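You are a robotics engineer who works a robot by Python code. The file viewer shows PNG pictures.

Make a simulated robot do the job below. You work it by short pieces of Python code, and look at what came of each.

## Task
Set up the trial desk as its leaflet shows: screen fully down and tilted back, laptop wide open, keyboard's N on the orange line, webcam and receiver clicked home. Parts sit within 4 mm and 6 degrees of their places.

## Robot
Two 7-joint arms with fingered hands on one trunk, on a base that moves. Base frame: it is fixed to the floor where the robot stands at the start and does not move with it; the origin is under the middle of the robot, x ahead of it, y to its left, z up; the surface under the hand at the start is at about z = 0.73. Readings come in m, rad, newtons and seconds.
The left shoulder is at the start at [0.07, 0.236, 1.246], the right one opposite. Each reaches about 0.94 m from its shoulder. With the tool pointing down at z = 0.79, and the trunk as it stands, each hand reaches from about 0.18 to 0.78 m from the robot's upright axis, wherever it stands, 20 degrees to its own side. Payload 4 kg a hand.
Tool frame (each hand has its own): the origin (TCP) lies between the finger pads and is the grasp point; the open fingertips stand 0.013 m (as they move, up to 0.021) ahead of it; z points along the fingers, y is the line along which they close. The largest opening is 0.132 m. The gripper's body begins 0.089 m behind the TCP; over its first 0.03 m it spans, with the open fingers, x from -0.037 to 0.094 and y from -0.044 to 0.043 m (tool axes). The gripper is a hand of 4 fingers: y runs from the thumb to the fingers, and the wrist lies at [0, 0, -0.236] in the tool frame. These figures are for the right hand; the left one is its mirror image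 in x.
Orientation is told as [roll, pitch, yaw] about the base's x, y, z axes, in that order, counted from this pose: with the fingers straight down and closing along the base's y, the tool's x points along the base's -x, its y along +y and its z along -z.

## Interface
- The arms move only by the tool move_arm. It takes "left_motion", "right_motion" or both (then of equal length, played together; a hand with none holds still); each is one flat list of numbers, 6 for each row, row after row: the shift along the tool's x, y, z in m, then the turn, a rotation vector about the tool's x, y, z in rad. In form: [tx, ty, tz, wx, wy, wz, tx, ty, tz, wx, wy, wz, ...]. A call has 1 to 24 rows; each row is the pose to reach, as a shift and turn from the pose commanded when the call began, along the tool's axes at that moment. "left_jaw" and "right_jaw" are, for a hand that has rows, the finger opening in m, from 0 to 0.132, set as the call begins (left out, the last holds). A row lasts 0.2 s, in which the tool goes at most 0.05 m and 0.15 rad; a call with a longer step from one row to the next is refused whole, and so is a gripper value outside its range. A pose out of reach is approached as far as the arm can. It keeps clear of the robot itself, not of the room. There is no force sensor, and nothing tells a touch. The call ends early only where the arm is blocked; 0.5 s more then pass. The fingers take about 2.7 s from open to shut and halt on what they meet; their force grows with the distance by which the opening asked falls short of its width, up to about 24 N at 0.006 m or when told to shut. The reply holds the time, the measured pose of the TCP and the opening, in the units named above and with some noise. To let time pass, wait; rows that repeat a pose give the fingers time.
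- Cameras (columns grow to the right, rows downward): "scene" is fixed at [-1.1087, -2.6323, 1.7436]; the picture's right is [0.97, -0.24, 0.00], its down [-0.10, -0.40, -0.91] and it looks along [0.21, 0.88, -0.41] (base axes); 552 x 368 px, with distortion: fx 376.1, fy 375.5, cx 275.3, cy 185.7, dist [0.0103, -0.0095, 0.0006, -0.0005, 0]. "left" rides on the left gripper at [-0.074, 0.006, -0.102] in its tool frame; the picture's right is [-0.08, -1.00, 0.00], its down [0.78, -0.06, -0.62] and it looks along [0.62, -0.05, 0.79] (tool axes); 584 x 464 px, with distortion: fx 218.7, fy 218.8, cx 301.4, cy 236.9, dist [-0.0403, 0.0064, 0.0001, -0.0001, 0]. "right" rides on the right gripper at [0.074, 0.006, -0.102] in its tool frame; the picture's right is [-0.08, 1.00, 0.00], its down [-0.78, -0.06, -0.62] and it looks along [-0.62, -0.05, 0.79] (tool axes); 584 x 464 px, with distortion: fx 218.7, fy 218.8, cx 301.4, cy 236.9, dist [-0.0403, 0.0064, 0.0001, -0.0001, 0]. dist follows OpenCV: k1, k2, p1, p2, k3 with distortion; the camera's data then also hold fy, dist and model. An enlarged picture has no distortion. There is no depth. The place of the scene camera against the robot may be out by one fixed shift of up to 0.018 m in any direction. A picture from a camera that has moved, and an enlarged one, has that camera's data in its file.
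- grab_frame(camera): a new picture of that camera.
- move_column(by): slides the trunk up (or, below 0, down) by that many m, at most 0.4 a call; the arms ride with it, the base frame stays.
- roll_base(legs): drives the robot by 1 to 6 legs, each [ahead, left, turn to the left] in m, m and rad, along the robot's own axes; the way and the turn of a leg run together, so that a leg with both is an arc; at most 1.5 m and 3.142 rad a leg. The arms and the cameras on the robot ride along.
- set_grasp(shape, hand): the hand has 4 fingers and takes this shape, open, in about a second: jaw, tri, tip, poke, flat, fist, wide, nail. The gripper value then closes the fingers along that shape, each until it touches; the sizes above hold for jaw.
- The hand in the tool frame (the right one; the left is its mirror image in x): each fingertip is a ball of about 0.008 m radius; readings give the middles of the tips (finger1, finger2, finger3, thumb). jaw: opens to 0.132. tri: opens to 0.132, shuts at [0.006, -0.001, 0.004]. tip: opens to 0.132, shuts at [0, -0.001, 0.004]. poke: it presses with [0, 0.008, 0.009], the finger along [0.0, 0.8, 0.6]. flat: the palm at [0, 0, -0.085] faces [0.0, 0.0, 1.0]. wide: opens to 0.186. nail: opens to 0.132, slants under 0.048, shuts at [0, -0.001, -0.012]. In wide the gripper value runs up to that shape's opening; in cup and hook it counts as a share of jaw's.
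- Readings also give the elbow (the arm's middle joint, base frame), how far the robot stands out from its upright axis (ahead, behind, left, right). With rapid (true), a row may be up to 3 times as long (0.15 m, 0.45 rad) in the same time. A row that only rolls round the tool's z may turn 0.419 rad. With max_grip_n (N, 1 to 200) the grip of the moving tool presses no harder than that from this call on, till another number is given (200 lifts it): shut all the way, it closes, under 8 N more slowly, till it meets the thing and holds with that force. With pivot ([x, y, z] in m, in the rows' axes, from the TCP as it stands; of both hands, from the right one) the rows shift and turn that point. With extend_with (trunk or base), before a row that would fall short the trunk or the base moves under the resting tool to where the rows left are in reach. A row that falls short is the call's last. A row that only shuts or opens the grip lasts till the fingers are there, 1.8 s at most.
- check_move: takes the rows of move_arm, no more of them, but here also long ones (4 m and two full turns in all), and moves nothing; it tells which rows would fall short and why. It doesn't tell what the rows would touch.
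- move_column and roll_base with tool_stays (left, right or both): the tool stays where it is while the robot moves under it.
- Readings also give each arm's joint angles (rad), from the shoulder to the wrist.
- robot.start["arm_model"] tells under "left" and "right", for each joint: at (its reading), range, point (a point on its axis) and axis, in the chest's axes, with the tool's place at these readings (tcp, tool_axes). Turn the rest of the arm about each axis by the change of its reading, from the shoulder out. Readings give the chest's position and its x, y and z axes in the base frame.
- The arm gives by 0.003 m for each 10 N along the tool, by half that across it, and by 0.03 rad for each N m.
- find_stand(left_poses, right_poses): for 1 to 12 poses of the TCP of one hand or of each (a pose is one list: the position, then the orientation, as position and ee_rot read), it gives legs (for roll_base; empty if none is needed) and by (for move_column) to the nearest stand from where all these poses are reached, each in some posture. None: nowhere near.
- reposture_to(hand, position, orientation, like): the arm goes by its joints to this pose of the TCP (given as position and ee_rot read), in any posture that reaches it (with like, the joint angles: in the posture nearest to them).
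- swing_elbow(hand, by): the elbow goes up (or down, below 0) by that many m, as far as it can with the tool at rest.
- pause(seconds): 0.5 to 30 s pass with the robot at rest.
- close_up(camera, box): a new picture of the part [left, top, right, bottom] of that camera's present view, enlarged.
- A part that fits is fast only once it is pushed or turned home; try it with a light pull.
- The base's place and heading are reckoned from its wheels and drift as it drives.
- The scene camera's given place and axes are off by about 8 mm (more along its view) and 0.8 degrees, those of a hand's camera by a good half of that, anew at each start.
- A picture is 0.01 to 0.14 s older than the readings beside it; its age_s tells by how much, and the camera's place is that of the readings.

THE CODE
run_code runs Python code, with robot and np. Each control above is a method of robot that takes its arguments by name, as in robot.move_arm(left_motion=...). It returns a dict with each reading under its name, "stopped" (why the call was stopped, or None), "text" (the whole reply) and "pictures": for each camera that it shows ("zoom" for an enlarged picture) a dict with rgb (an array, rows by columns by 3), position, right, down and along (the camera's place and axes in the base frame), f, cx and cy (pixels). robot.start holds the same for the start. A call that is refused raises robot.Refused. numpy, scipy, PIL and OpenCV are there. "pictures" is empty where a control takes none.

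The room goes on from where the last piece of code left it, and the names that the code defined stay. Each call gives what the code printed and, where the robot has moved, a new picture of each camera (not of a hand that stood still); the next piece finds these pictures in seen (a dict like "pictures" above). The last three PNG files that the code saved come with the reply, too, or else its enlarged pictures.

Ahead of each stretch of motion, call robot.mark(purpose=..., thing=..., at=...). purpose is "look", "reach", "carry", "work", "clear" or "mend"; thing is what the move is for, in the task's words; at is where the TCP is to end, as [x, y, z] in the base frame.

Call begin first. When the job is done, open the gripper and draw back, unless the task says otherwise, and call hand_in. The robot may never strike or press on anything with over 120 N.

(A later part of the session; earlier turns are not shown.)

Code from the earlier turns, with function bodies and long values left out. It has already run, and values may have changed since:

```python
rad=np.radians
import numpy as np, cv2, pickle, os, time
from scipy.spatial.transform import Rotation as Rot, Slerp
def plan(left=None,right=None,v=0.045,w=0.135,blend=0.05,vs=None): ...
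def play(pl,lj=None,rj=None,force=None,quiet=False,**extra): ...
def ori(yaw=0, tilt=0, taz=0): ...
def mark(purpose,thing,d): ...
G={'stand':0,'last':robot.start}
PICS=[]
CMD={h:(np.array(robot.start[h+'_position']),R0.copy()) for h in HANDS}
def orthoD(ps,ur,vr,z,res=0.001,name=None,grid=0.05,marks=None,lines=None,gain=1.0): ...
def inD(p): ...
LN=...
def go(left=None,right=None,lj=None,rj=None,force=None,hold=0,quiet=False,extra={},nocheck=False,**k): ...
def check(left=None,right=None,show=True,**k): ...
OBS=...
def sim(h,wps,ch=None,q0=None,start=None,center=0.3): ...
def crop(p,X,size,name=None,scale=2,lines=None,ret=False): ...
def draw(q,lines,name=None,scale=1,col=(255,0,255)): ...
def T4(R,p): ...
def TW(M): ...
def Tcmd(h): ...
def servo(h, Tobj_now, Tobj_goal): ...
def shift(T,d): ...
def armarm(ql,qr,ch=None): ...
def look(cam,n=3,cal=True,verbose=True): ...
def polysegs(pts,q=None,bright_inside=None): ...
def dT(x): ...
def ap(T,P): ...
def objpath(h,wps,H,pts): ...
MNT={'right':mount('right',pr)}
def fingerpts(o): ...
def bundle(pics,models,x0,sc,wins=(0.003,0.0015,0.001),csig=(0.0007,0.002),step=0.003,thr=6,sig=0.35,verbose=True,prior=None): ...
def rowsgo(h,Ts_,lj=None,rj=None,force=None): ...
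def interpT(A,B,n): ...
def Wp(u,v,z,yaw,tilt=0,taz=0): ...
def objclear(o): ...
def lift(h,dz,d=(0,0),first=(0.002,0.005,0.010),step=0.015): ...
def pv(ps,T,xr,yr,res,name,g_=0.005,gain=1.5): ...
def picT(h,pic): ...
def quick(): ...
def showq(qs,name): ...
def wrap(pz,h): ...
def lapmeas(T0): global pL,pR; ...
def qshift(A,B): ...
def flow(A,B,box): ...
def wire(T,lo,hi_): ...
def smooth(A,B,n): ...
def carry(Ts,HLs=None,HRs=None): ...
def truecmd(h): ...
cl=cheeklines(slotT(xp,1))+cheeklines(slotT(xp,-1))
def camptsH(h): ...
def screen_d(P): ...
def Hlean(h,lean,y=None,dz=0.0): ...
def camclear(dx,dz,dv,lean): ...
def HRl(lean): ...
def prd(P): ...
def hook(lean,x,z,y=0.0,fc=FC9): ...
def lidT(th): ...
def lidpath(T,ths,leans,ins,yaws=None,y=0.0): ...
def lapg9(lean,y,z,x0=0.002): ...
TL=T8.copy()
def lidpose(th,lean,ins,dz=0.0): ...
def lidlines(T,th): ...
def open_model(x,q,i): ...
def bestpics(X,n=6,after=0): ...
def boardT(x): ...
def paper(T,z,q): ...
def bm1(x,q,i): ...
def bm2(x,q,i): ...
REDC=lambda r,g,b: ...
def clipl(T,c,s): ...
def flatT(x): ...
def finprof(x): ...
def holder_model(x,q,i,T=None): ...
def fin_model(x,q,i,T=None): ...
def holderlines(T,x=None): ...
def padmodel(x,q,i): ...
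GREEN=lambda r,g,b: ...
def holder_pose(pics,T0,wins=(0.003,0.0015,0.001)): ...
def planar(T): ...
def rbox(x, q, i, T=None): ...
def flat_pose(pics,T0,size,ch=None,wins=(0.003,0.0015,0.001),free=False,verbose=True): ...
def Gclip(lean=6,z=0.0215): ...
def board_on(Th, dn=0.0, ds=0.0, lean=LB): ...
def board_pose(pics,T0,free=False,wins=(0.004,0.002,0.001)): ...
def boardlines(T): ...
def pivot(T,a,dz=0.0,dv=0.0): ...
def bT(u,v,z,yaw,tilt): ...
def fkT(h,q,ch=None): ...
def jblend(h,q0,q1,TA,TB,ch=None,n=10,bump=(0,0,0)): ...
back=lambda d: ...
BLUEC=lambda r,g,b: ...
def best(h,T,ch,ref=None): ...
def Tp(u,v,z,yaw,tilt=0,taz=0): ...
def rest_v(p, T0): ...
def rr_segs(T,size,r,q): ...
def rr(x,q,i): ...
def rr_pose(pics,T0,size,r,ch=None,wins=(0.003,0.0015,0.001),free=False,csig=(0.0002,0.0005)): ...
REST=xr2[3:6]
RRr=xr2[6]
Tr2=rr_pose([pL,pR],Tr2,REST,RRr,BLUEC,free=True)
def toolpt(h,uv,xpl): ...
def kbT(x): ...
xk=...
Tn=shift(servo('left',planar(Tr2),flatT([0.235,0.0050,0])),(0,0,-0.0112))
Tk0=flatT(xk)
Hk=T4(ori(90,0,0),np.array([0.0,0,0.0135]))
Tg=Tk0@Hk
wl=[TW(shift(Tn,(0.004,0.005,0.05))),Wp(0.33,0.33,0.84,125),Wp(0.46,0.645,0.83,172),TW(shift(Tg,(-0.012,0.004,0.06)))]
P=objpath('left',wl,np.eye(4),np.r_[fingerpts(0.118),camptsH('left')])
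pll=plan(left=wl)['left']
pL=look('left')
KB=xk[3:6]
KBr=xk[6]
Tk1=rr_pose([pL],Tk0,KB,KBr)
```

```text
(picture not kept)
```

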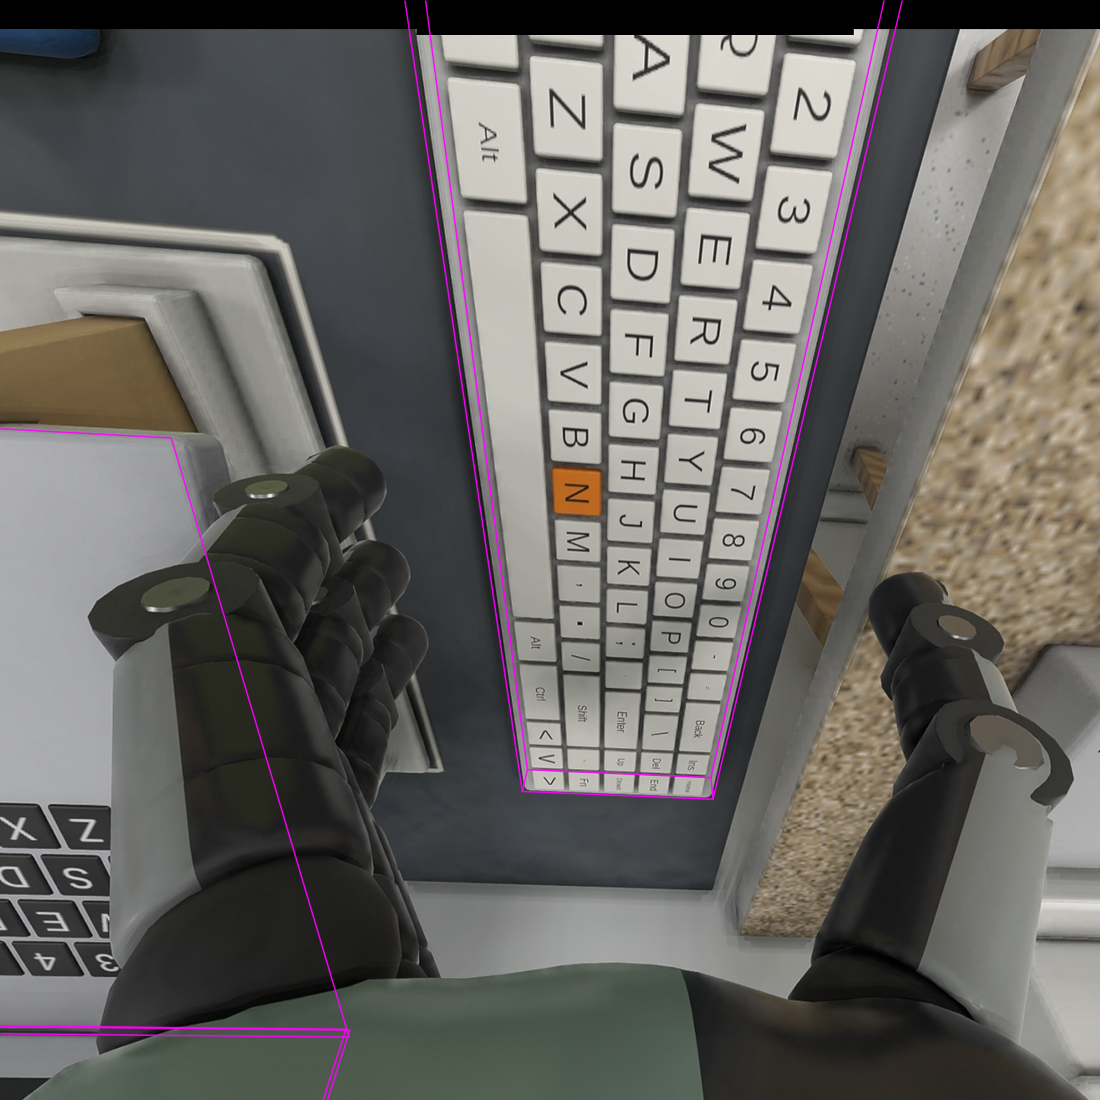

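```python
c_=Tcmd('left')[:3,3]-picT('left',pL)[:3,3]; print(c_)
Tg=shift(planar(Tk1)@T4(ori(90,0,0),np.array([-0.0008,0,0.0133])),c_*0.7)
r=rowsgo('left',smooth(Tcmd('left'),Tg,5))
r=rowsgo('left',[Tg]*6,lj=0.07,force=22); print(r['left_fingertips'])
pL=look('left'); Tk2=rr_pose([pL],Tk1,KB,KBr); print(np.round(ap(np.linalg.inv(Tk2)@picT('left',pL),np.array(pL['tips'])),4))
```

```text
[-0.0012 -0.0007 -0.0001]
left t=518.8 desk=[0.5359 0.6444 0.7423] err_mm=[-1.1  0.1 -1.5] err_mrad=[-0.  1. -2.] grip=0.1174 j=[ 1.31  0.91 -2.1   0.85 -0.88  0.32  0.1 ] elbow=[0.3  0.56 1.21]
left t=520.4 desk=[0.5361 0.6439 0.7445] err_mm=[-0.8 -0.4  0.7] err_mrad=[-0.  1. -2.] grip=0.0935 j=[ 1.31  0.91 -2.1   0.85 -0.88  0.32  0.1 ] elbow=[0.31 0.56 1.22]
[[-0.0232, 0.0549, 0.0046], [0.0, 0.0545, 0.0052], [0.0229, 0.0539, 0.0051], [-0.0005, -0.0596, 0.0036]]
pic 188 left n 6 ['standu0', 'standv1'] e [ 0.4 -0.3 -0.3  0.   0.6 -0.5] stand [243.3   0.9  11. ] z 0.7310
  pose [0.5364 0.6468 0.7307] [-0.08  0.   89.94]
[[-0.0573  0.0239  0.0088]
 [-0.0569  0.0007  0.0082]
 [-0.0564 -0.0222  0.0083]
 [ 0.0572  0.0009  0.0097]]
at 520 s; pictures: scene, left, z.png
```

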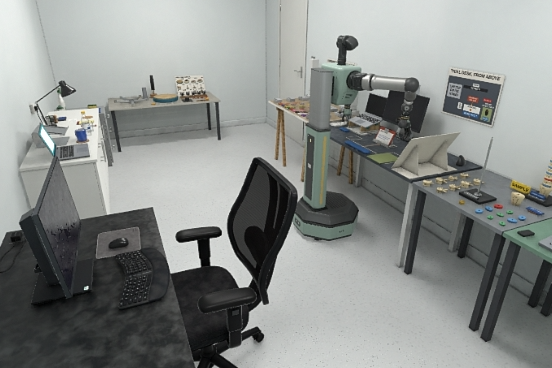

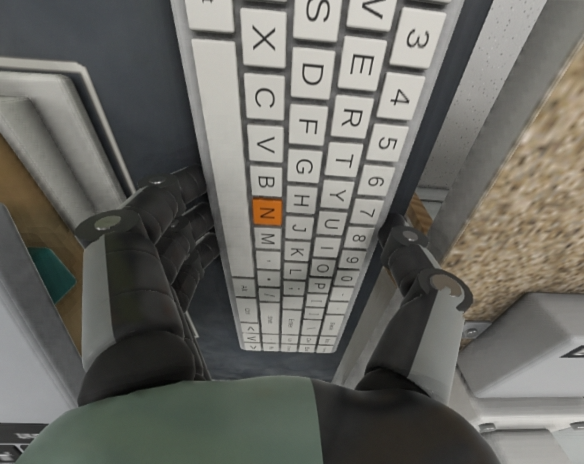

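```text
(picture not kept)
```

```python
Tk2=planar(Tk2); Hk=np.linalg.inv(Tk2)@Tcmd('left')
kpts=np.array([(x,y,z) for x in np.linspace(-0.051,0.051,5) for y in np.linspace(-0.16,0.16,17) for z in (0,0.02)])
OBS['stand']=np.vstack([np.linspace(l[i],l[i+1],10) for l in cl for i in range(len(l)-1)])
def fT(u,v,dz,yaw): return shift(flatT([u,v,rad(yaw)]),(0,0,dz))
up=lift('left',0.02)
sv=CMD['left']; CMD['left']=TW(up[-1])
wl=[TW(T@Hk) for T in (fT(0.50,0.647,0.042,90),fT(0.335,0.635,0.045,84),fT(0.305,0.52,0.045,45),fT(0.335,0.32,0.04,6),fT(0.359,0.07,0.03,0),fT(0.359,0.0045,0.014,0))]
p2=plan(left=wl,v=0.04,w=0.12)['left']; P=objpath('left',wl,np.linalg.inv(Hk),kpts); print(objclear(P),len(p2)); ql=sim('left',wl); CMD['left']=sv
print(armarm(ql,np.array(G['last']['right_joint angles'])))
mark('carry','keyboard',(0.359,0.0045,0.744))
r=rowsgo('left',up); pL=look('left'); Tk3=rr_pose([pL],shift(Tk2,(0,0,0.02)),KB,KBr,free=True); print(r['left_fingertips'])
```

```text
{'screen': 0.229, 'column': 0.338, 'leaflet': 0.32, 'laptop': 0.01, 'numpad': 0.182, 'holder': 0.065, 'board': 0.071, 'stand': 0.006} 27
  worst 0.0000 minmargin 0.21 [ 1.25 -0.02 -1.96  1.63 -1.2  -0.34  0.08] elbow [0.41 0.26 1.17] j5 [0.38 0.   1.07]
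  clearance {'laptop': (0.066, 'hand'), 'stand': (0.106, 'hand'), 'desk': (0.109, 'cam')}
(0.154, 'hand', 'cam')
left t=521.6 desk=[0.5357 0.6461 0.7634] err_mm=[-1.7  1.6 -0.4] err_mrad=[-2.  0. -2.] grip=0.0924 j=[ 1.36  0.95 -2.09  0.91 -0.92  0.3   0.1 ] elbow=[0.3  0.57 1.23]
pic 189 left n 5 ['standu0', 'standv1'] e [-0.4 -1.5 -0.8  1.4 -0.6  0.4] stand [243.6   0.9  10.9] z 0.7310
  pose [0.5368 0.6479 0.7506] [ 0.13  0.18 89.89]
[[-0.0232, 0.0549, 0.0046], [0.0, 0.0545, 0.0052], [0.0229, 0.0539, 0.0051], [-0.0005, -0.0596, 0.0036]]
at 522 s; pictures: scene, left, z.png
```

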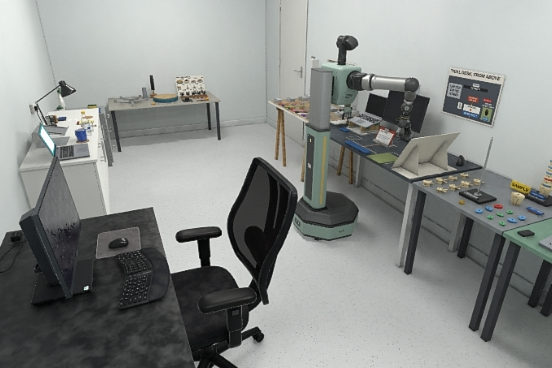

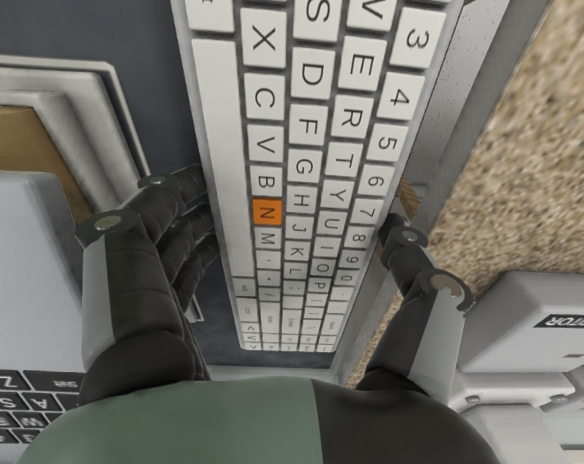

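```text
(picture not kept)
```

```python
wl=[TW(T@Hk) for T in (fT(0.50,0.648,0.042,90),fT(0.30,0.645,0.045,88),fT(0.27,0.53,0.047,45),fT(0.325,0.33,0.045,5),fT(0.359,0.07,0.032,0),fT(0.359,0.0045,0.014,0))]
P=objpath('left',wl,np.linalg.inv(Hk),kpts); oc=objclear(P); print(oc); ql=sim('left',wl)
assert oc['stand']>0.025 and oc['laptop']>0.025
r=go(left=wl,v=0.04,w=0.12); print(r['stopped'],r['left_fingertips'])
pL=look('left'); pR=look('right')
Tk3=rr_pose([pL],Tcmd('left')@np.linalg.inv(Hk),KB,KBr,free=True)
```

```text
{'screen': 0.25, 'column': 0.338, 'leaflet': 0.32, 'laptop': 0.033, 'numpad': 0.182, 'holder': 0.065, 'board': 0.071, 'stand': 0.043}
  worst 0.0000 minmargin 0.19 [ 1.26 -0.02 -1.96  1.64 -1.2  -0.34  0.09] elbow [0.41 0.26 1.17] j5 [0.38 0.   1.07]
  clearance {'laptop': (0.066, 'hand'), 'stand': (0.105, 'hand'), 'desk': (0.109, 'cam')}
left t=529.0 desk=[0.356  0.0022 0.7566] err_mm=[-0.  -1.7 -1.2] err_mrad=[-4.  3.  1.] grip=0.0923 j=[ 1.24 -0.01 -1.94  1.65 -1.22 -0.36  0.09] elbow=[0.41 0.27 1.17]
None [[-0.0232, 0.0549, 0.0046], [0.0, 0.0545, 0.0052], [0.0229, 0.0539, 0.0051], [-0.0005, -0.0596, 0.0036]]
pic 190 left n 16 ['holdu0', 'orange', 'padu1'] e [-0.  -0.2  0.3  0.1  0.7  0. ] stand [243.6   0.9  10.9] z 0.7310
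pic 191 right n 18 ['padu1', 'padv0', 'padv1'] e [-0.2  0.2  1.  -0.1 -0.3 -0.1] stand [243.5   0.8  10.9] z 0.7310
  pose [0.3591 0.0016 0.7427] [0.41 0.15 0.23]
at 529 s; pictures: scene, left, z.png
```

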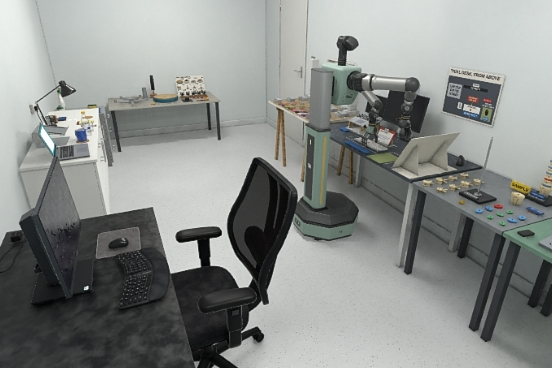

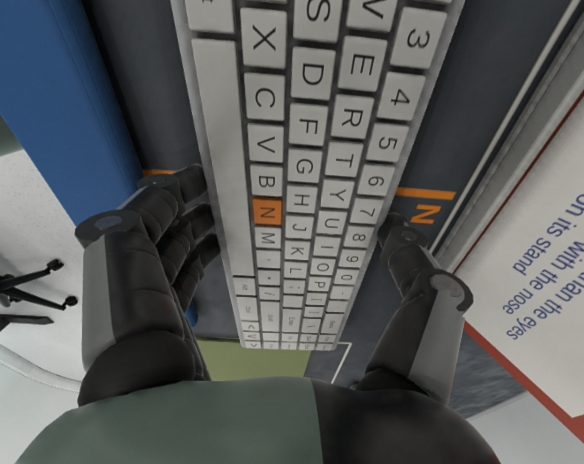

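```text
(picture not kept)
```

```python
ORG=lambda r,g,b: 1.5*(r-b)
def sq(T,cx,cy,z,hx,hy,q,bright=True):
    P=np.array([(cx-hx,cy-hy,z),(cx+hx,cy-hy,z),(cx+hx,cy+hy,z),(cx-hx,cy+hy,z),(cx-hx,cy-hy,z)]); return polysegs(ap(T,P),q,bright)
def nkey(x,q,i): return sq(flatT(xk),x[0],x[1],x[2],x[3],x[4],q)
xN,E=bundle([PICS[i] for i in (148,150,154,156,164,187)],[(nkey,ORG)],[-0.018,0.0135,0.018,0.0078,0.0078],[0.001]*5,wins=(0.003,0.0015,0.001),step=0.0015)
def keygrid(T,q,z,hk):
    out=[]
    for row,off,ks in ((-1,0,range(-5,5)),(0,0.5,range(-5,6)),(1,-0.25,range(-6,6)),(2,0.25,range(-5,7))):
        for k in ks:
            if row==-1 and k==0: continue
            out+=sq(T,xN[0]+(row+1)*0.018,xN[1]-(k-off)*0.018 if row!=-1 else xN[1]-k*0.018,z,hk,hk,q)
    return out
pv([pL],Tk3@shift(np.eye(4),(0,0,xN[2])),(-0.06,0.06),(-0.05,0.08),0.00015,'a.png',0.005,1.0);
x,E=bundle([pL],[(lambda x,q,i:sq(Tk3,x[0],x[1],xN[2],xN[3],xN[4],q),ORG)],xN[:2],[0.001]*2,wins=(0.003,0.001),step=0.0015,csig=(1e-5,1e-5))
print(ap(Tk3,np.r_[x,xN[2]]),LN['orange'] if 'orange' in LN else LN)
orthoD([pL],(0.26,0.48),(-0.06,0.08),0.731,0.0002,'b.png',0.01,gain=1.2);
```

```text
x [-0.01822, 0.01385, 0.01743, 0.00787, 0.00792]
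 sd [0.00046, 0.00047, 0.00089, 4e-05, 4e-05]
 cams [[-0.2, -0.1, -0.1, -0.0, 0.5, -0.0], [-0.0, -0.0, 0.0, 0.2, -0.1, -0.1], [0.0, 0.1, 0.1, 0.3, -0.2, -0.1], [-0.0, -0.1, 0.1, 0.1, 0.6, -0.3], [-0.0, -0.0, -0.0, 0.0, 0.0, -0.0], [0.2, 0.1, -0.2, 0.1, 0.5, -0.2]] n 188 med 0.27
 x [-0.0179, 0.01289]
 sd [3e-05, 3e-05]
 cams [[0.0, -0.0, 0.0, -0.0, 0.0, 0.0]] n 35 med 0.66
[0.3412 0.0143 0.7602] 0.017816905981157188
at 529 s; pictures: a.png, b.png
```

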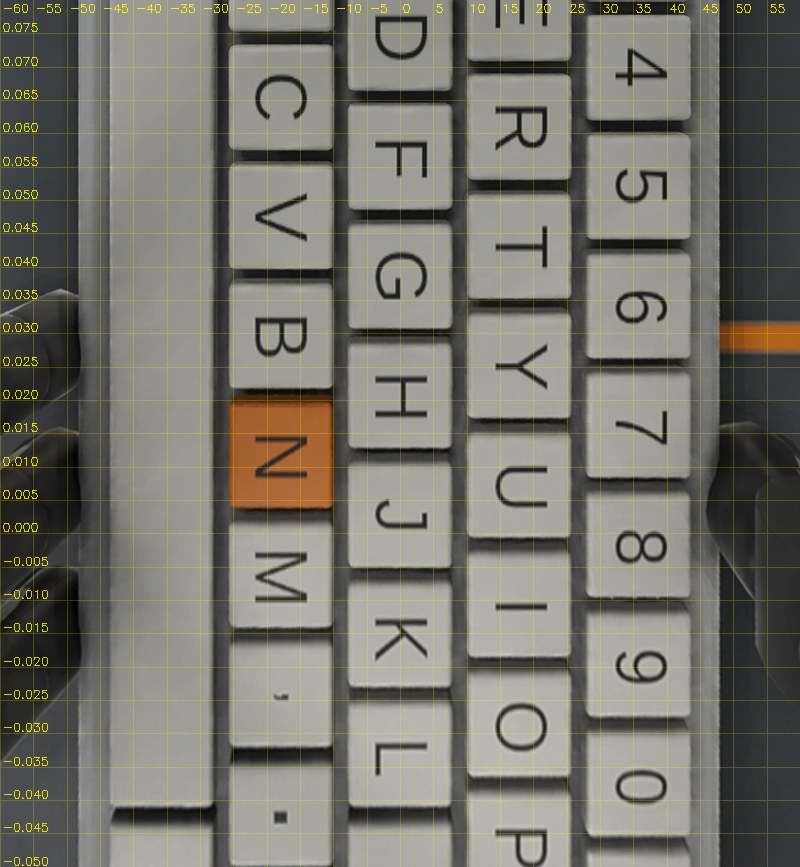

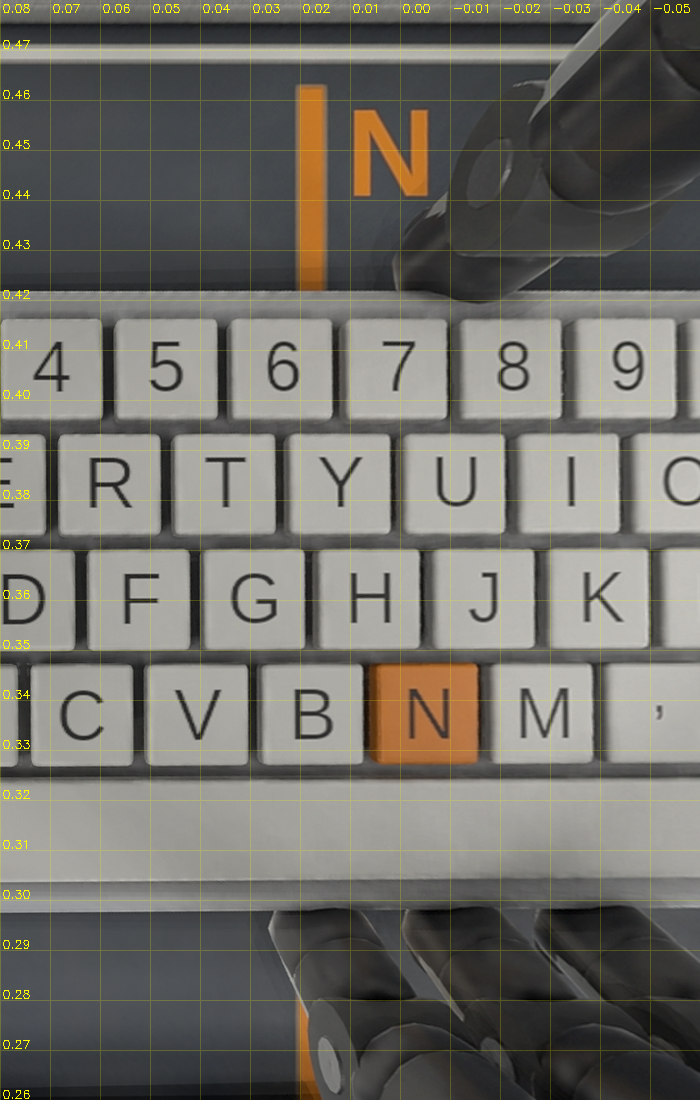

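```python
Tnow=planar(Tk3); Tnow[1,3]=0.0133-0.0135
Tn=shift(servo('left',Tnow,flatT([0.359,0.0043,0])),(0,0.0003,-0.0112))
T0_=Tcmd('left'); r=rowsgo('left',[shift(Tn,(0,-0.001,0.009)),shift(Tn,(0,0,0.005)),shift(Tn,(0,0,0.002)),Tn])
pL=look('left')
def kb_keys(p,T0,free=True):
    def m(x,q,i):
        T=T0@dT(x); out=[]; c=ap(np.linalg.inv(T0),q['position']); hk=0.0079
        for row,off,ks in ((-1,0,range(-4,5)),(0,0.5,range(-4,5)),(1,1.0,range(-4,6)),(2,0.5,range(-4,6))):
            for k in ks:
                if row==-1 and k==0: continue
                cx=row*0.018; cy=0.0135-(k-off)*0.018+(0 if row<1 else (-0.0135 if row==1 else 0.0045))
                e=sq(T,cx,cy,0.0175,hk,hk,q)   # edges: -y, +x, +y, -x ; keep those whose side face is hidden
                ok=[c[1]>cy-hk+0.004,c[0]<cx+hk-0.004,c[1]<cy+hk-0.004,c[0]>cx-hk+0.004]
                out+=[((A*0.85+B*0.15),(A*0.15+B*0.85),s) for (A,B,s),o in zip(e,ok) if o]
        return out
    pr=(lambda x:np.r_[x[:3]/0.004,x[3:]/0.03]) if free else (lambda x:np.r_[x[:2]/0.01,x[2]/0.0004,x[3:5]/0.002,x[5]/0.1])
    x,E=bundle([p],[(m,None)],np.zeros(6),[0.001]*3+[0.005]*3,wins=(0.0018,0.001,0.0006),csig=(1e-5,1e-5),prior=pr,verbose=False)
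    T=T0@dT(x); print('  keys',np.round(T[:3,3],4),np.round(np.degrees(Rot.from_matrix(T[:3,:3]).as_euler('xyz')),2),'N',np.round(ap(T,np.array([-0.018,0.0135,0.0175])),4)); return T,m(x,inD(p),0)
Tk4,sg=kb_keys(pL,flatT([0.359,0.0043,0])); crop(pL,(0.359,0.02,0.748),0.16,'a.png',1000,lines=[np.array([A,B]) for A,B,s in sg]);
```

```text
left t=530.1 desk=[0.3556 0.0087 0.7457] err_mm=[-0.7 -0.2 -0.9] err_mrad=[-2.  5. -3.] grip=0.0923 j=[ 1.23  0.   -1.96  1.64 -1.2  -0.37  0.06] elbow=[0.41 0.27 1.16]
pic 192 left n 16 ['holdu0', 'orange', 'padu1', 'padv1'] e [ 0.3  0.4  0.2 -0.4  0.4 -0.8] stand [243.5   0.9  10.9] z 0.7310
  keys [0.3588 0.0065 0.7315] [ 0.05  0.4  -0.36] N [0.341  0.0201 0.7491]
at 530 s; pictures: scene, left, z.png, a.png
```

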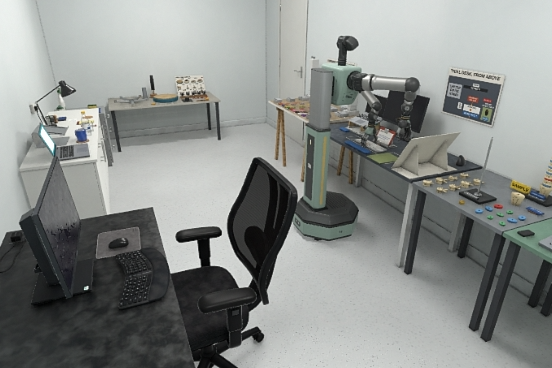

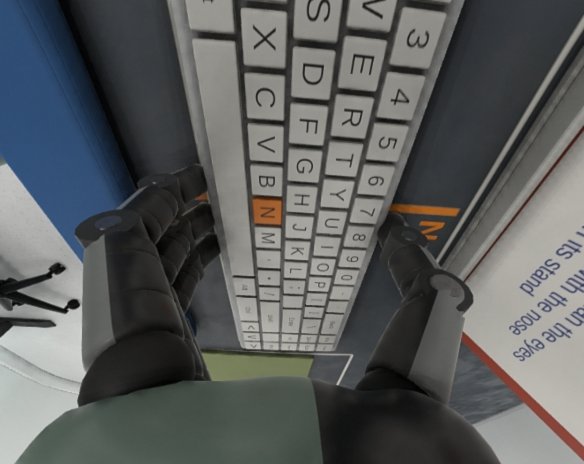

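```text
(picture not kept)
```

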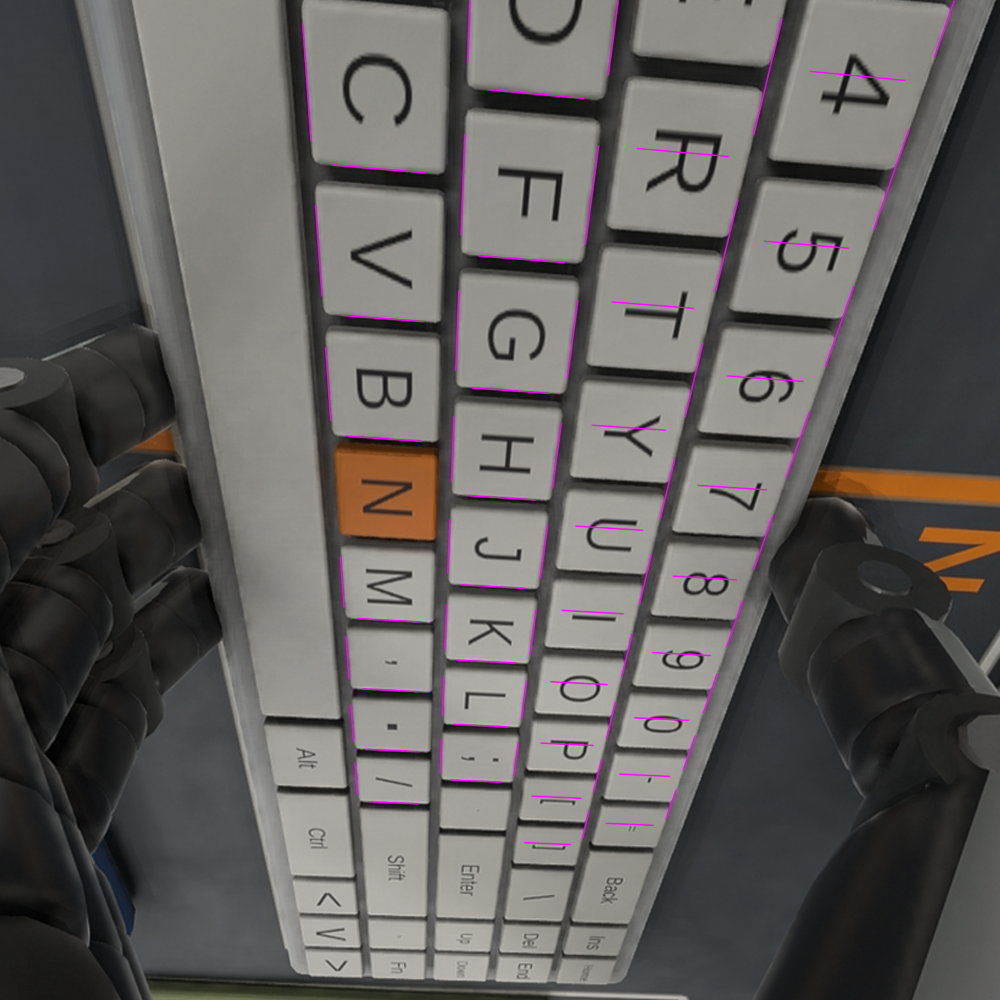

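```python
def kb_keys(p,T0,free=True):
    def m(x,q,i):
        T=T0@dT(x); out=[]; c=ap(np.linalg.inv(T0),q['position']); hk=0.0079
        for row,off,ks in ((-1,0,range(-5,5)),(0,0.5,range(-5,5)),(1,0.75,range(-5,7)),(2,0.25,range(-6,6))):
            for k in ks:
                if row==-1 and k==0: continue
                cx=row*0.018; cy=0.0135-(k-off)*0.018
                e=sq(T,cx,cy,0.0175,hk,hk,q)
                ok=[c[1]>cy-hk+0.004,c[0]<cx+hk-0.004,c[1]<cy+hk-0.004,c[0]>cx-hk+0.004]
                out+=[((A*0.85+B*0.15),(A*0.15+B*0.85),s) for (A,B,s),o in zip(e,ok) if o]
        return out
    pr=(lambda x:np.r_[x[:3]/0.004,x[3:]/0.03]) if free else (lambda x:np.r_[x[:2]/0.01,x[2]/0.0004,x[3:5]/0.002,x[5]/0.1])
    x,E=bundle([p],[(m,None)],np.zeros(6),[0.001]*3+[0.005]*3,wins=(0.0018,0.001,0.0006),csig=(1e-5,1e-5),prior=pr,verbose=False)
    T=T0@dT(x); print('  keys',np.round(T[:3,3],4),np.round(np.degrees(Rot.from_matrix(T[:3,:3]).as_euler('xyz')),2),'N',np.round(ap(T,np.array([-0.018,0.0135,0.0175])),4)); return T,m(x,inD(p),0)
Tk4,sg=kb_keys(pL,Tk4)
kb_keys(PICS[188],Tk2)
Tkg=flatT([0.359,LN['orange']-0.0135,0])
Tn=shift(servo('left',planar(Tk4),Tkg),(0,-0.0010,0))
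r=rowsgo('left',[shift(Tn,(0,0,0.0008)),shift(Tn,(0,0,0.0005)),shift(Tn,(0,0,-0.0022))])
pL=look('left'); Tk5,sg=kb_keys(pL,Tkg)
```

```text
keys [0.3588 0.0066 0.7315] [ 0.07  0.44 -0.36] N [0.341  0.0202 0.7492]
  keys [0.5385 0.6467 0.73  ] [-0.23  0.06 89.91] N [0.5249 0.6287 0.7475]
left t=530.9 desk=[0.3568 0.0054 0.7438] err_mm=[ 0.2  0.1 -0.6] err_mrad=[-0.  5. -1.] grip=0.0923 j=[ 1.22 -0.01 -1.96  1.62 -1.2  -0.36  0.06] elbow=[0.4  0.27 1.16]
pic 193 left n 16 ['holdu0', 'orange', 'padu1', 'padv1'] e [-0.7 -0.3  0.2  0.3  0.7  1. ] stand [243.5   0.9  10.8] z 0.7310
  keys [0.3597 0.0024 0.731 ] [-0.12  0.49  0.15] N [0.3419 0.0159 0.7487]
at 531 s; pictures: scene, left, z.png
```

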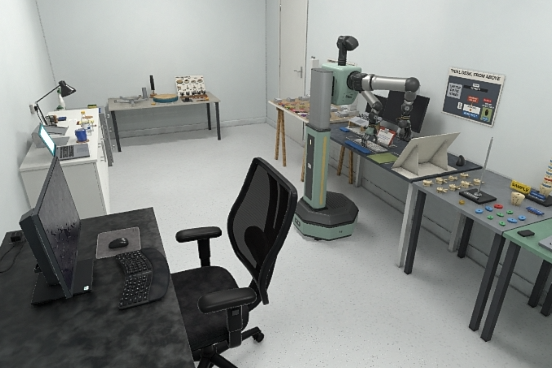

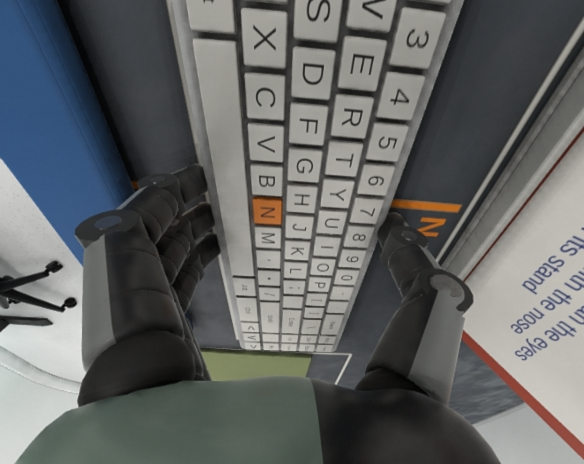

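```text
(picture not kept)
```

```python
def orange_v(p,ur=(0.425,0.46)):
    im=orthoD([p],ur,(0.005,0.03),0.731,0.0001).astype(float); w=np.clip(im[...,0]-im[...,2],0,None); w=np.where(w>0.4*w.max(),w,0); vs=np.arange(0.03,0.005,-0.0001)[:w.shape[1]]
    w[:,vs<0.0125]=0; return (w.sum(0)@vs)/w.sum()
for i in (190,192,193): print(i,round(orange_v(PICS[i],(0.435,0.46)),4))
print(Tcmd('left')[:3,3],picT('left',pL)[:3,3])
```

```text
190 0.0178
192 0.0178
193 0.0178
[0.3566 0.0055 0.7444] [0.3574 0.005  0.7456]
at 531 s; pictures: none, as the robot has not moved
```

```python
T0_=Tcmd('left'); r=rowsgo('left',[shift(T0_,(-0.0003,0.001,0.001)),shift(T0_,(-0.0006,0.0021,0.001)),shift(T0_,(-0.0006,0.0021,-0.0008))])
pL=look('left'); Tk5,sg=kb_keys(pL,Tkg)
```

```text
left t=532.0 desk=[0.3564 0.0072 0.7444] err_mm=[ 0.5 -0.2  0.8] err_mrad=[-1.  2. -0.] grip=0.0923 j=[ 1.22 -0.   -1.96  1.63 -1.2  -0.37  0.06] elbow=[0.41 0.27 1.16]
pic 194 left n 16 ['holdu0', 'orange', 'padu1', 'padv1'] e [ 0.1 -0.3  0.8  0.9 -0.2  0.1] stand [243.5   0.8  10.9] z 0.7310
  keys [0.3587 0.0051 0.7307] [-0.12 -0.01  0.17] N [0.3407 0.0186 0.7482]
at 532 s; pictures: scene, z.png
```

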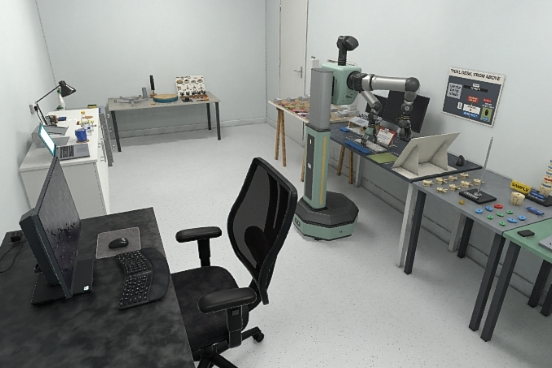

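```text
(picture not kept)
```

```python
T0_=Tcmd('left'); mark('clear','keyboard',shift(T0_,(0,0,0.04))[:3,3])
r=rowsgo('left',[T0_]*2,lj=0.112,force=200); print(r['left_fingertips'])
FCk=np.array([0,0.064,0.005])
def pushT(u,z,v=0.0042,lean=12): R_=ori(90,lean,0); return T4(R_,np.array([u,v,0.7305+z])-R_@FCk)
wl=[TW(shift(T0_,(0,0,0.034))),TW(pushT(0.205,0.040,lean=9)),TW(pushT(0.190,0.028)),TW(pushT(0.190,0.0115))]
ql=sim('left',wl+[TW(pushT(0.234,0.0115))]); check(left=wl)
P=objpath('left',wl,np.eye(4),fingerpts(0.112)); print(np.round(P[:,1],3),np.round(P[:,5],3))
```

```text
left t=533.7 desk=[0.3555 0.0084 0.7432] err_mm=[-0.7  0.7 -0.4] err_mrad=[-2.  4. -0.] grip=0.1130 j=[ 1.22 -0.   -1.96  1.62 -1.2  -0.37  0.06] elbow=[0.41 0.27 1.16]
[[-0.023, 0.0642, 0.0051], [0.0005, 0.0642, 0.0046], [0.0234, 0.0634, 0.0044], [-0.0001, -0.0674, 0.0026]]
  worst 0.0000 minmargin 0.11 [ 1.25 -0.17 -2.1   1.84 -1.31 -0.62  0.5 ] elbow [0.4  0.21 1.17] j5 [ 0.27 -0.02  1.06]
  clearance {'desk': (0.095, 'cam')}
check(6 rows): ['every row is in reach']
[[0.292 0.007 0.748]
 [0.281 0.007 0.77 ]
 [0.245 0.006 0.771]
 [0.209 0.004 0.768]
 [0.19  0.004 0.751]
 [0.19  0.004 0.742]] [[0.422 0.008 0.749]
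 [0.411 0.007 0.772]
 [0.375 0.006 0.783]
 [0.337 0.004 0.79 ]
 [0.317 0.004 0.779]
 [0.317 0.004 0.77 ]]
at 534 s; pictures: scene, left
```

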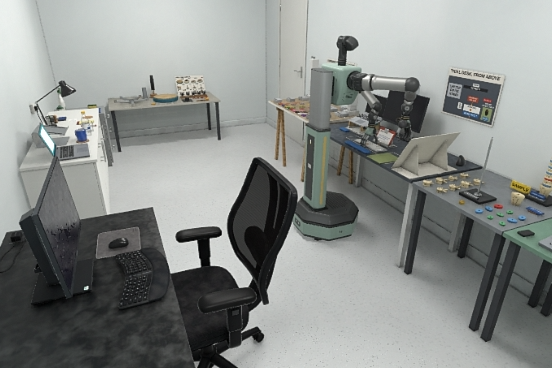

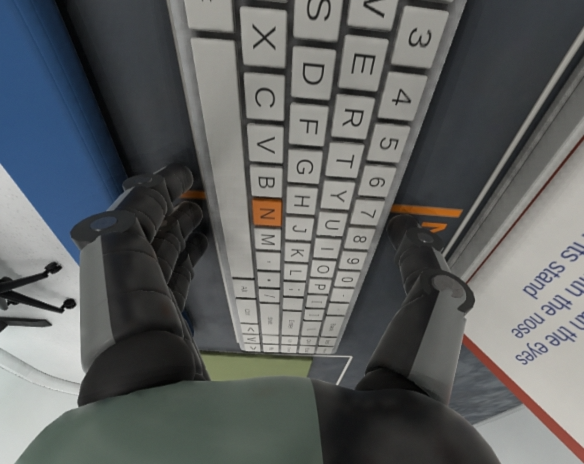

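```python
Ts=[shift(T0_,(0,0,0.012)),shift(T0_,(-0.003,0,0.03)),interpT(shift(T0_,(0,0,0.034)),pushT(0.205,0.040,lean=9),2)[0],pushT(0.205,0.040,lean=9),pushT(0.190,0.028),pushT(0.190,0.016),pushT(0.193,0.0115),pushT(0.201,0.0112),pushT(0.212,0.0112),pushT(0.222,0.0112),pushT(0.228,0.0112),pushT(0.230,0.0112)]
mark('work','wrist rest',pushT(0.234,0.0112)[:3,3])
r=rowsgo('left',Ts); pL=look('left')
Tr4=rr_pose([pL],flatT([0.266,0.004,0]),REST,RRr,BLUEC); print(np.round(ap(picT('left',pL),np.array(pL['tips'])),4))
Tk5,sg=kb_keys(pL,Tkg,free=False)
draw(inD(pL),[np.array([A,B]) for A,B,s in rr_segs(Tr4,REST,RRr,inD(pL))],'a.png');
```

```text
left t=536.5 desk=[0.2897 0.0049 0.7609] err_mm=[-1.9  0.3  1. ] err_mrad=[-2.  3.  3.] grip=0.1125 j=[ 1.29 -0.21 -2.15  1.86 -1.26 -0.59  0.55] elbow=[0.4  0.2  1.19]
pic 195 left n 35 ['holdu0', 'kb', 'orange', 'padu1', 'padv0', 'padv1'] e [ 2.  -0.2  1.  -0.2  0.5 -0.2] stand [243.4   0.8  10.8] z 0.7310
  pose [0.2642 0.005  0.7306] [0.08 0.   0.04]
[[ 0.2295  0.0269  0.742 ]
 [ 0.2289  0.0044  0.7416]
 [ 0.2297 -0.0201  0.741 ]
 [ 0.3565  0.0043  0.7712]]
  keys [0.359  0.0052 0.7308] [-0.05 -0.09  0.23] N [0.341  0.0186 0.7483]
at 537 s; pictures: scene, left, z.png, a.png
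```

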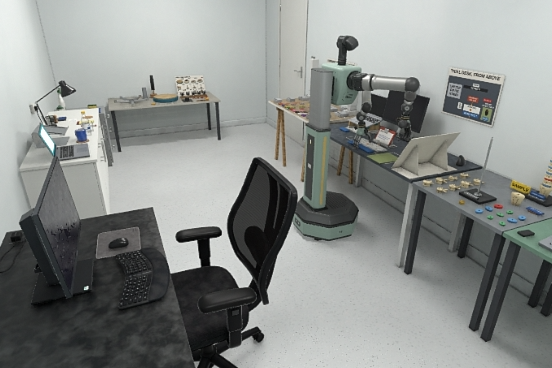

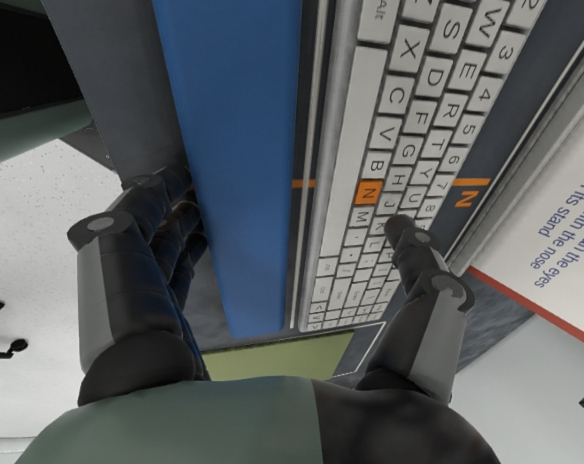

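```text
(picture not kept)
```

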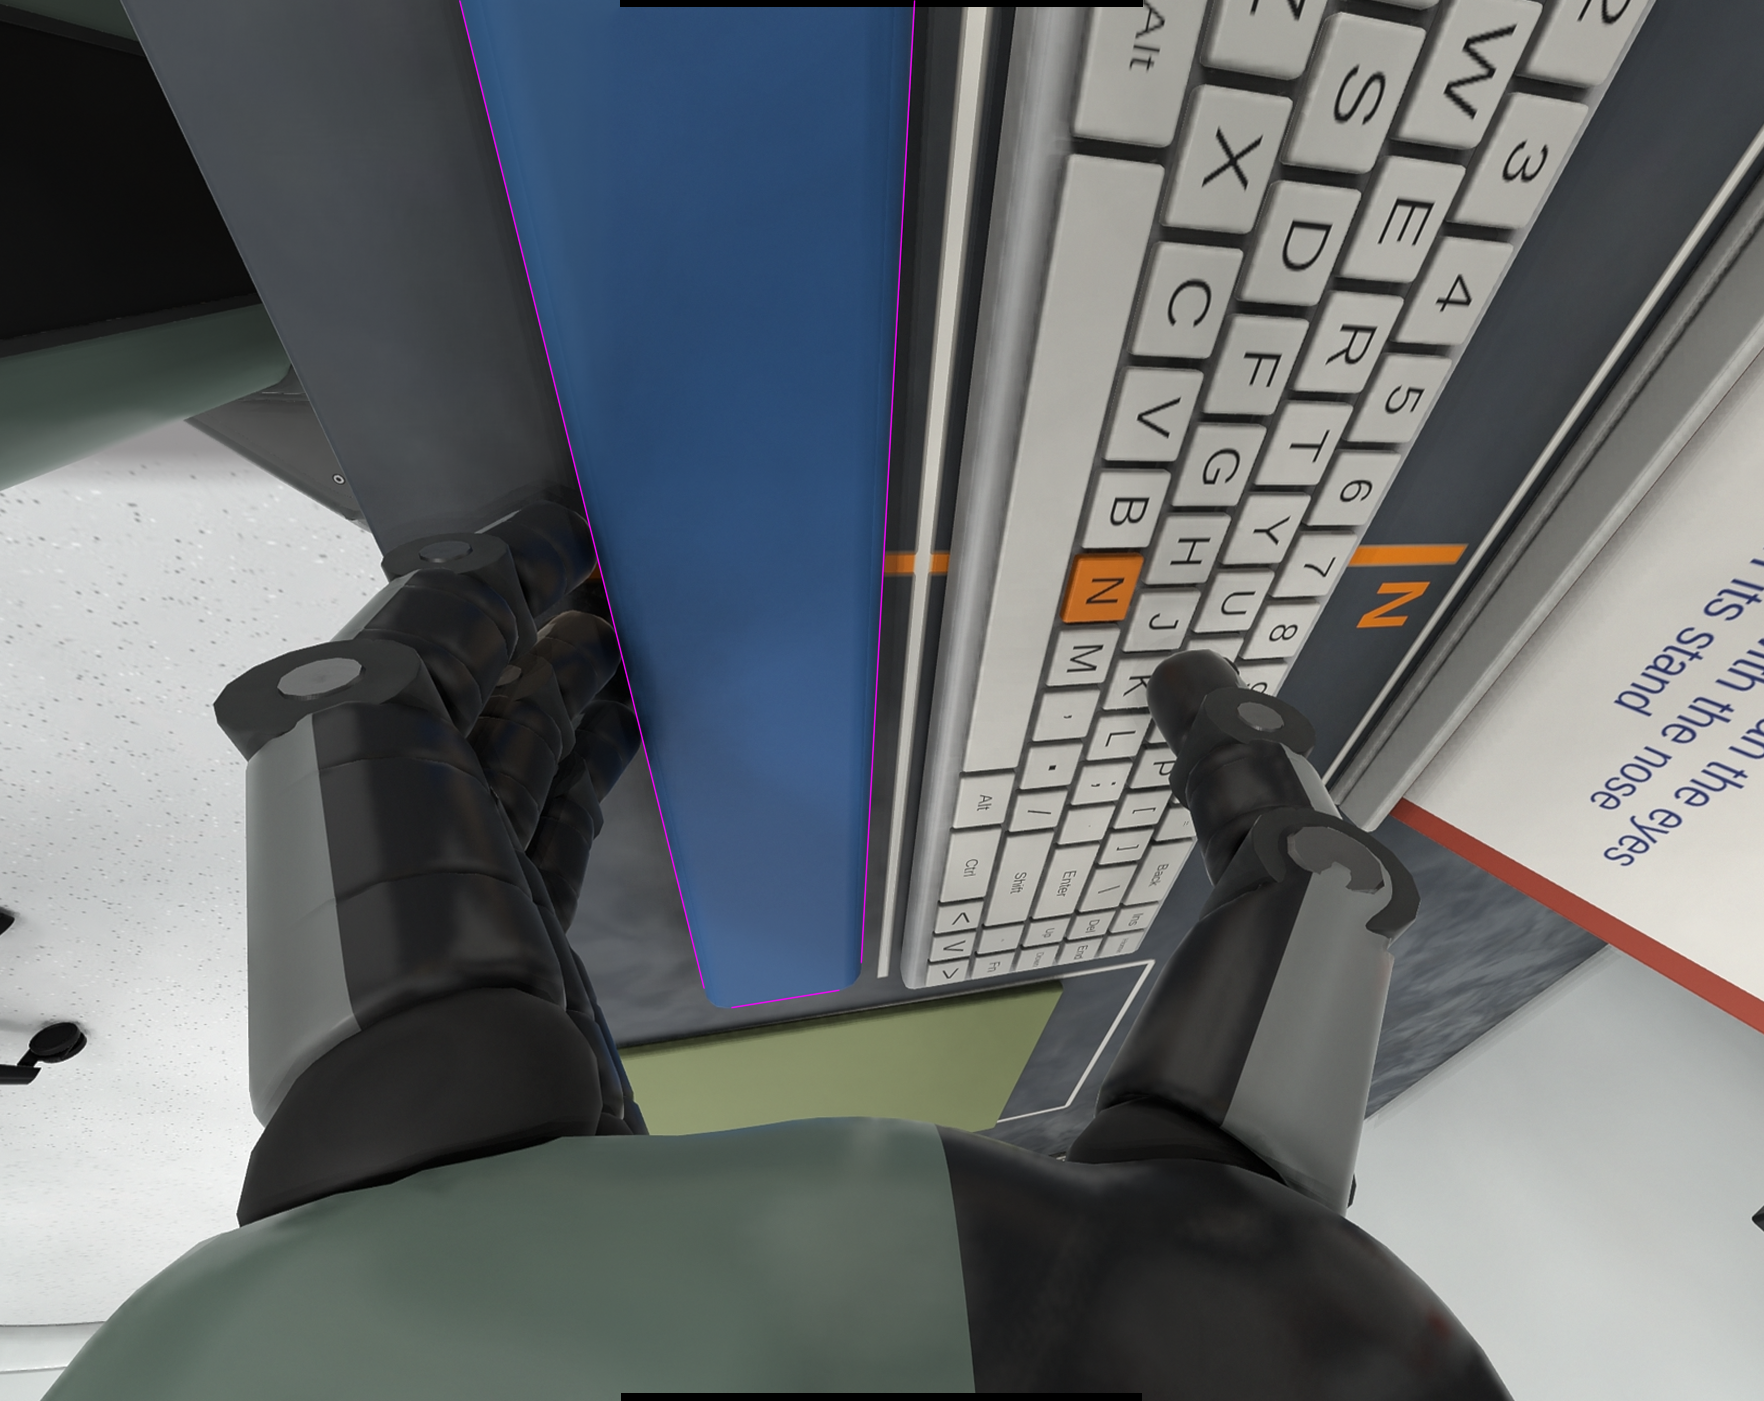

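```python
T0_=Tcmd('left'); r=rowsgo('left',[shift(T0_,(0.0028,0,0)),shift(T0_,(0.0053,0,0))])
pL=look('left'); Tr4=rr_pose([pL],flatT([0.2695,0.005,0]),REST,RRr,BLUEC)
print({k:round(v,4) for k,v in LN.items()})
def padm(x,q,i): return rr_segs(flatT(x),(x[3],x[4],0.004),0.0015,q)
xpd,_=bundle([PICS[i] for i in (183,185,191,175,177)],[(padm,GREEN)],[0.289,-0.276,-0.025,0.20,0.17],[0.001,0.001,0.005,0.001,0.001],wins=(0.005,0.002,0.001))
xs_,_=bundle([PICS[i] for i in (148,150,154,146,144,166)],[(rr,BLUEC)],[0.411,0.47,0.0,0.05,0.11,0.018,0.008],[0.001,0.001,0.005,0.001,0.001,0.001,0.001],wins=(0.005,0.002,0.001))
```

```text
left t=537.2 desk=[0.2965 0.0048 0.7596] err_mm=[-0.5  0.5 -0.3] err_mrad=[-2.  3.  1.] grip=0.1122 j=[ 1.29 -0.2  -2.15  1.85 -1.25 -0.58  0.53] elbow=[0.4  0.2  1.18]
pic 196 left n 36 ['holdu0', 'kb', 'orange', 'padu1', 'padv0', 'padv1'] e [ 0.2 -0.1 -0.2  0.2  0.8  0.1] stand [243.4   0.8  10.8] z 0.7310
  pose [0.269  0.0052 0.7307] [ 0.07 -0.    0.21]
{'standu0': np.float64(0.4653), 'standu1': np.float64(0.7024), 'standv0': np.float64(0.2872), 'standv1': np.float64(0.5462), 'numu0': np.float64(0.3086), 'numu1': np.float64(0.4194), 'numv0': np.float64(0.1978), 'numv1': np.float64(0.2868), 'holdu0': np.float64(0.4694), 'holdu1': np.float64(0.5583), 'holdv0': np.float64(-0.0869), 'holdv1': np.float64(0.1217), 'padu0': np.float64(0.2298), 'padu1': np.float64(0.4386), 'padv0': np.float64(-0.3716), 'padv1': np.float64(-0.1923), 'kb': np.float64(0.3034), 'orange': np.float64(0.0178), 'z': np.float64(0.731)}
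 x [0.28707, -0.27608, -0.03362, 0.20102, 0.17116]
 sd [0.09994, 0.0034, 0.00157, 0.1, 0.00032]
 cams [[-0.0, -0.1, -0.4, 0.3, -0.2, 0.1], [0.0, 0.0, 0.2, -0.3, -0.3, -0.2], [0.0, 0.0, 0.1, -0.2, -0.2, 0.4], [-0.0, -0.0, 0.0, 0.0, -0.0, -0.0], [0.0, 0.1, -0.1, 0.6, -0.2, -0.3]] n 99 med 0.11
 x [0.40889, 0.46839, 0.00062, 0.04986, 0.10968, 0.01876, 0.00918]
 sd [0.00059, 0.00048, 0.0017, 0.00042, 0.00059, 0.00112, 0.00136]
 cams [[-0.1, -0.2, -0.3, -0.7, -0.7, -0.2], [0.3, 0.5, 0.2, -0.2, -0.4, 0.4], [0.3, 0.6, 0.3, -0.2, -0.2, 0.3], [-0.0, -0.2, -0.2, -0.1, -0.3, 0.2], [-0.4, -0.7, -0.3, 0.5, 0.4, 1.1], [0.0, -0.0, -0.4, -0.9, 0.8, -0.2]] n 330 med 0.12
at 537 s; pictures: scene, left, z.png
```

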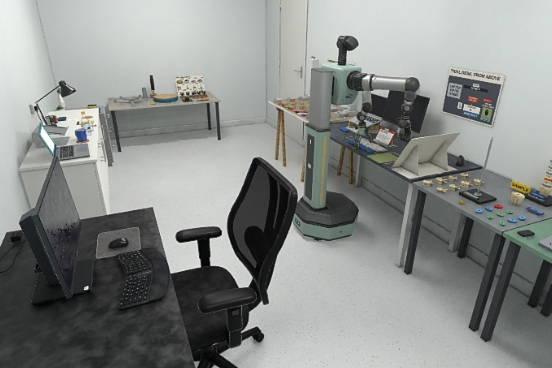

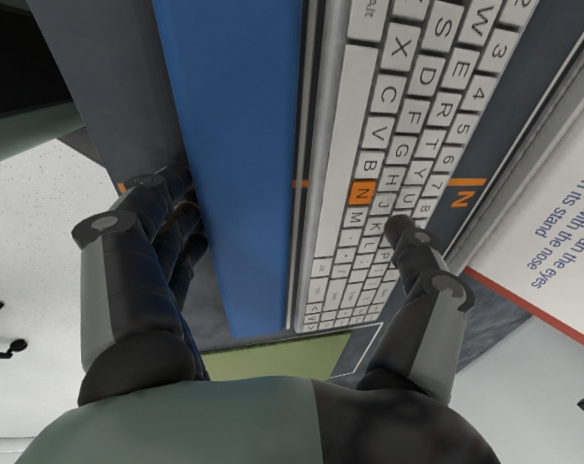

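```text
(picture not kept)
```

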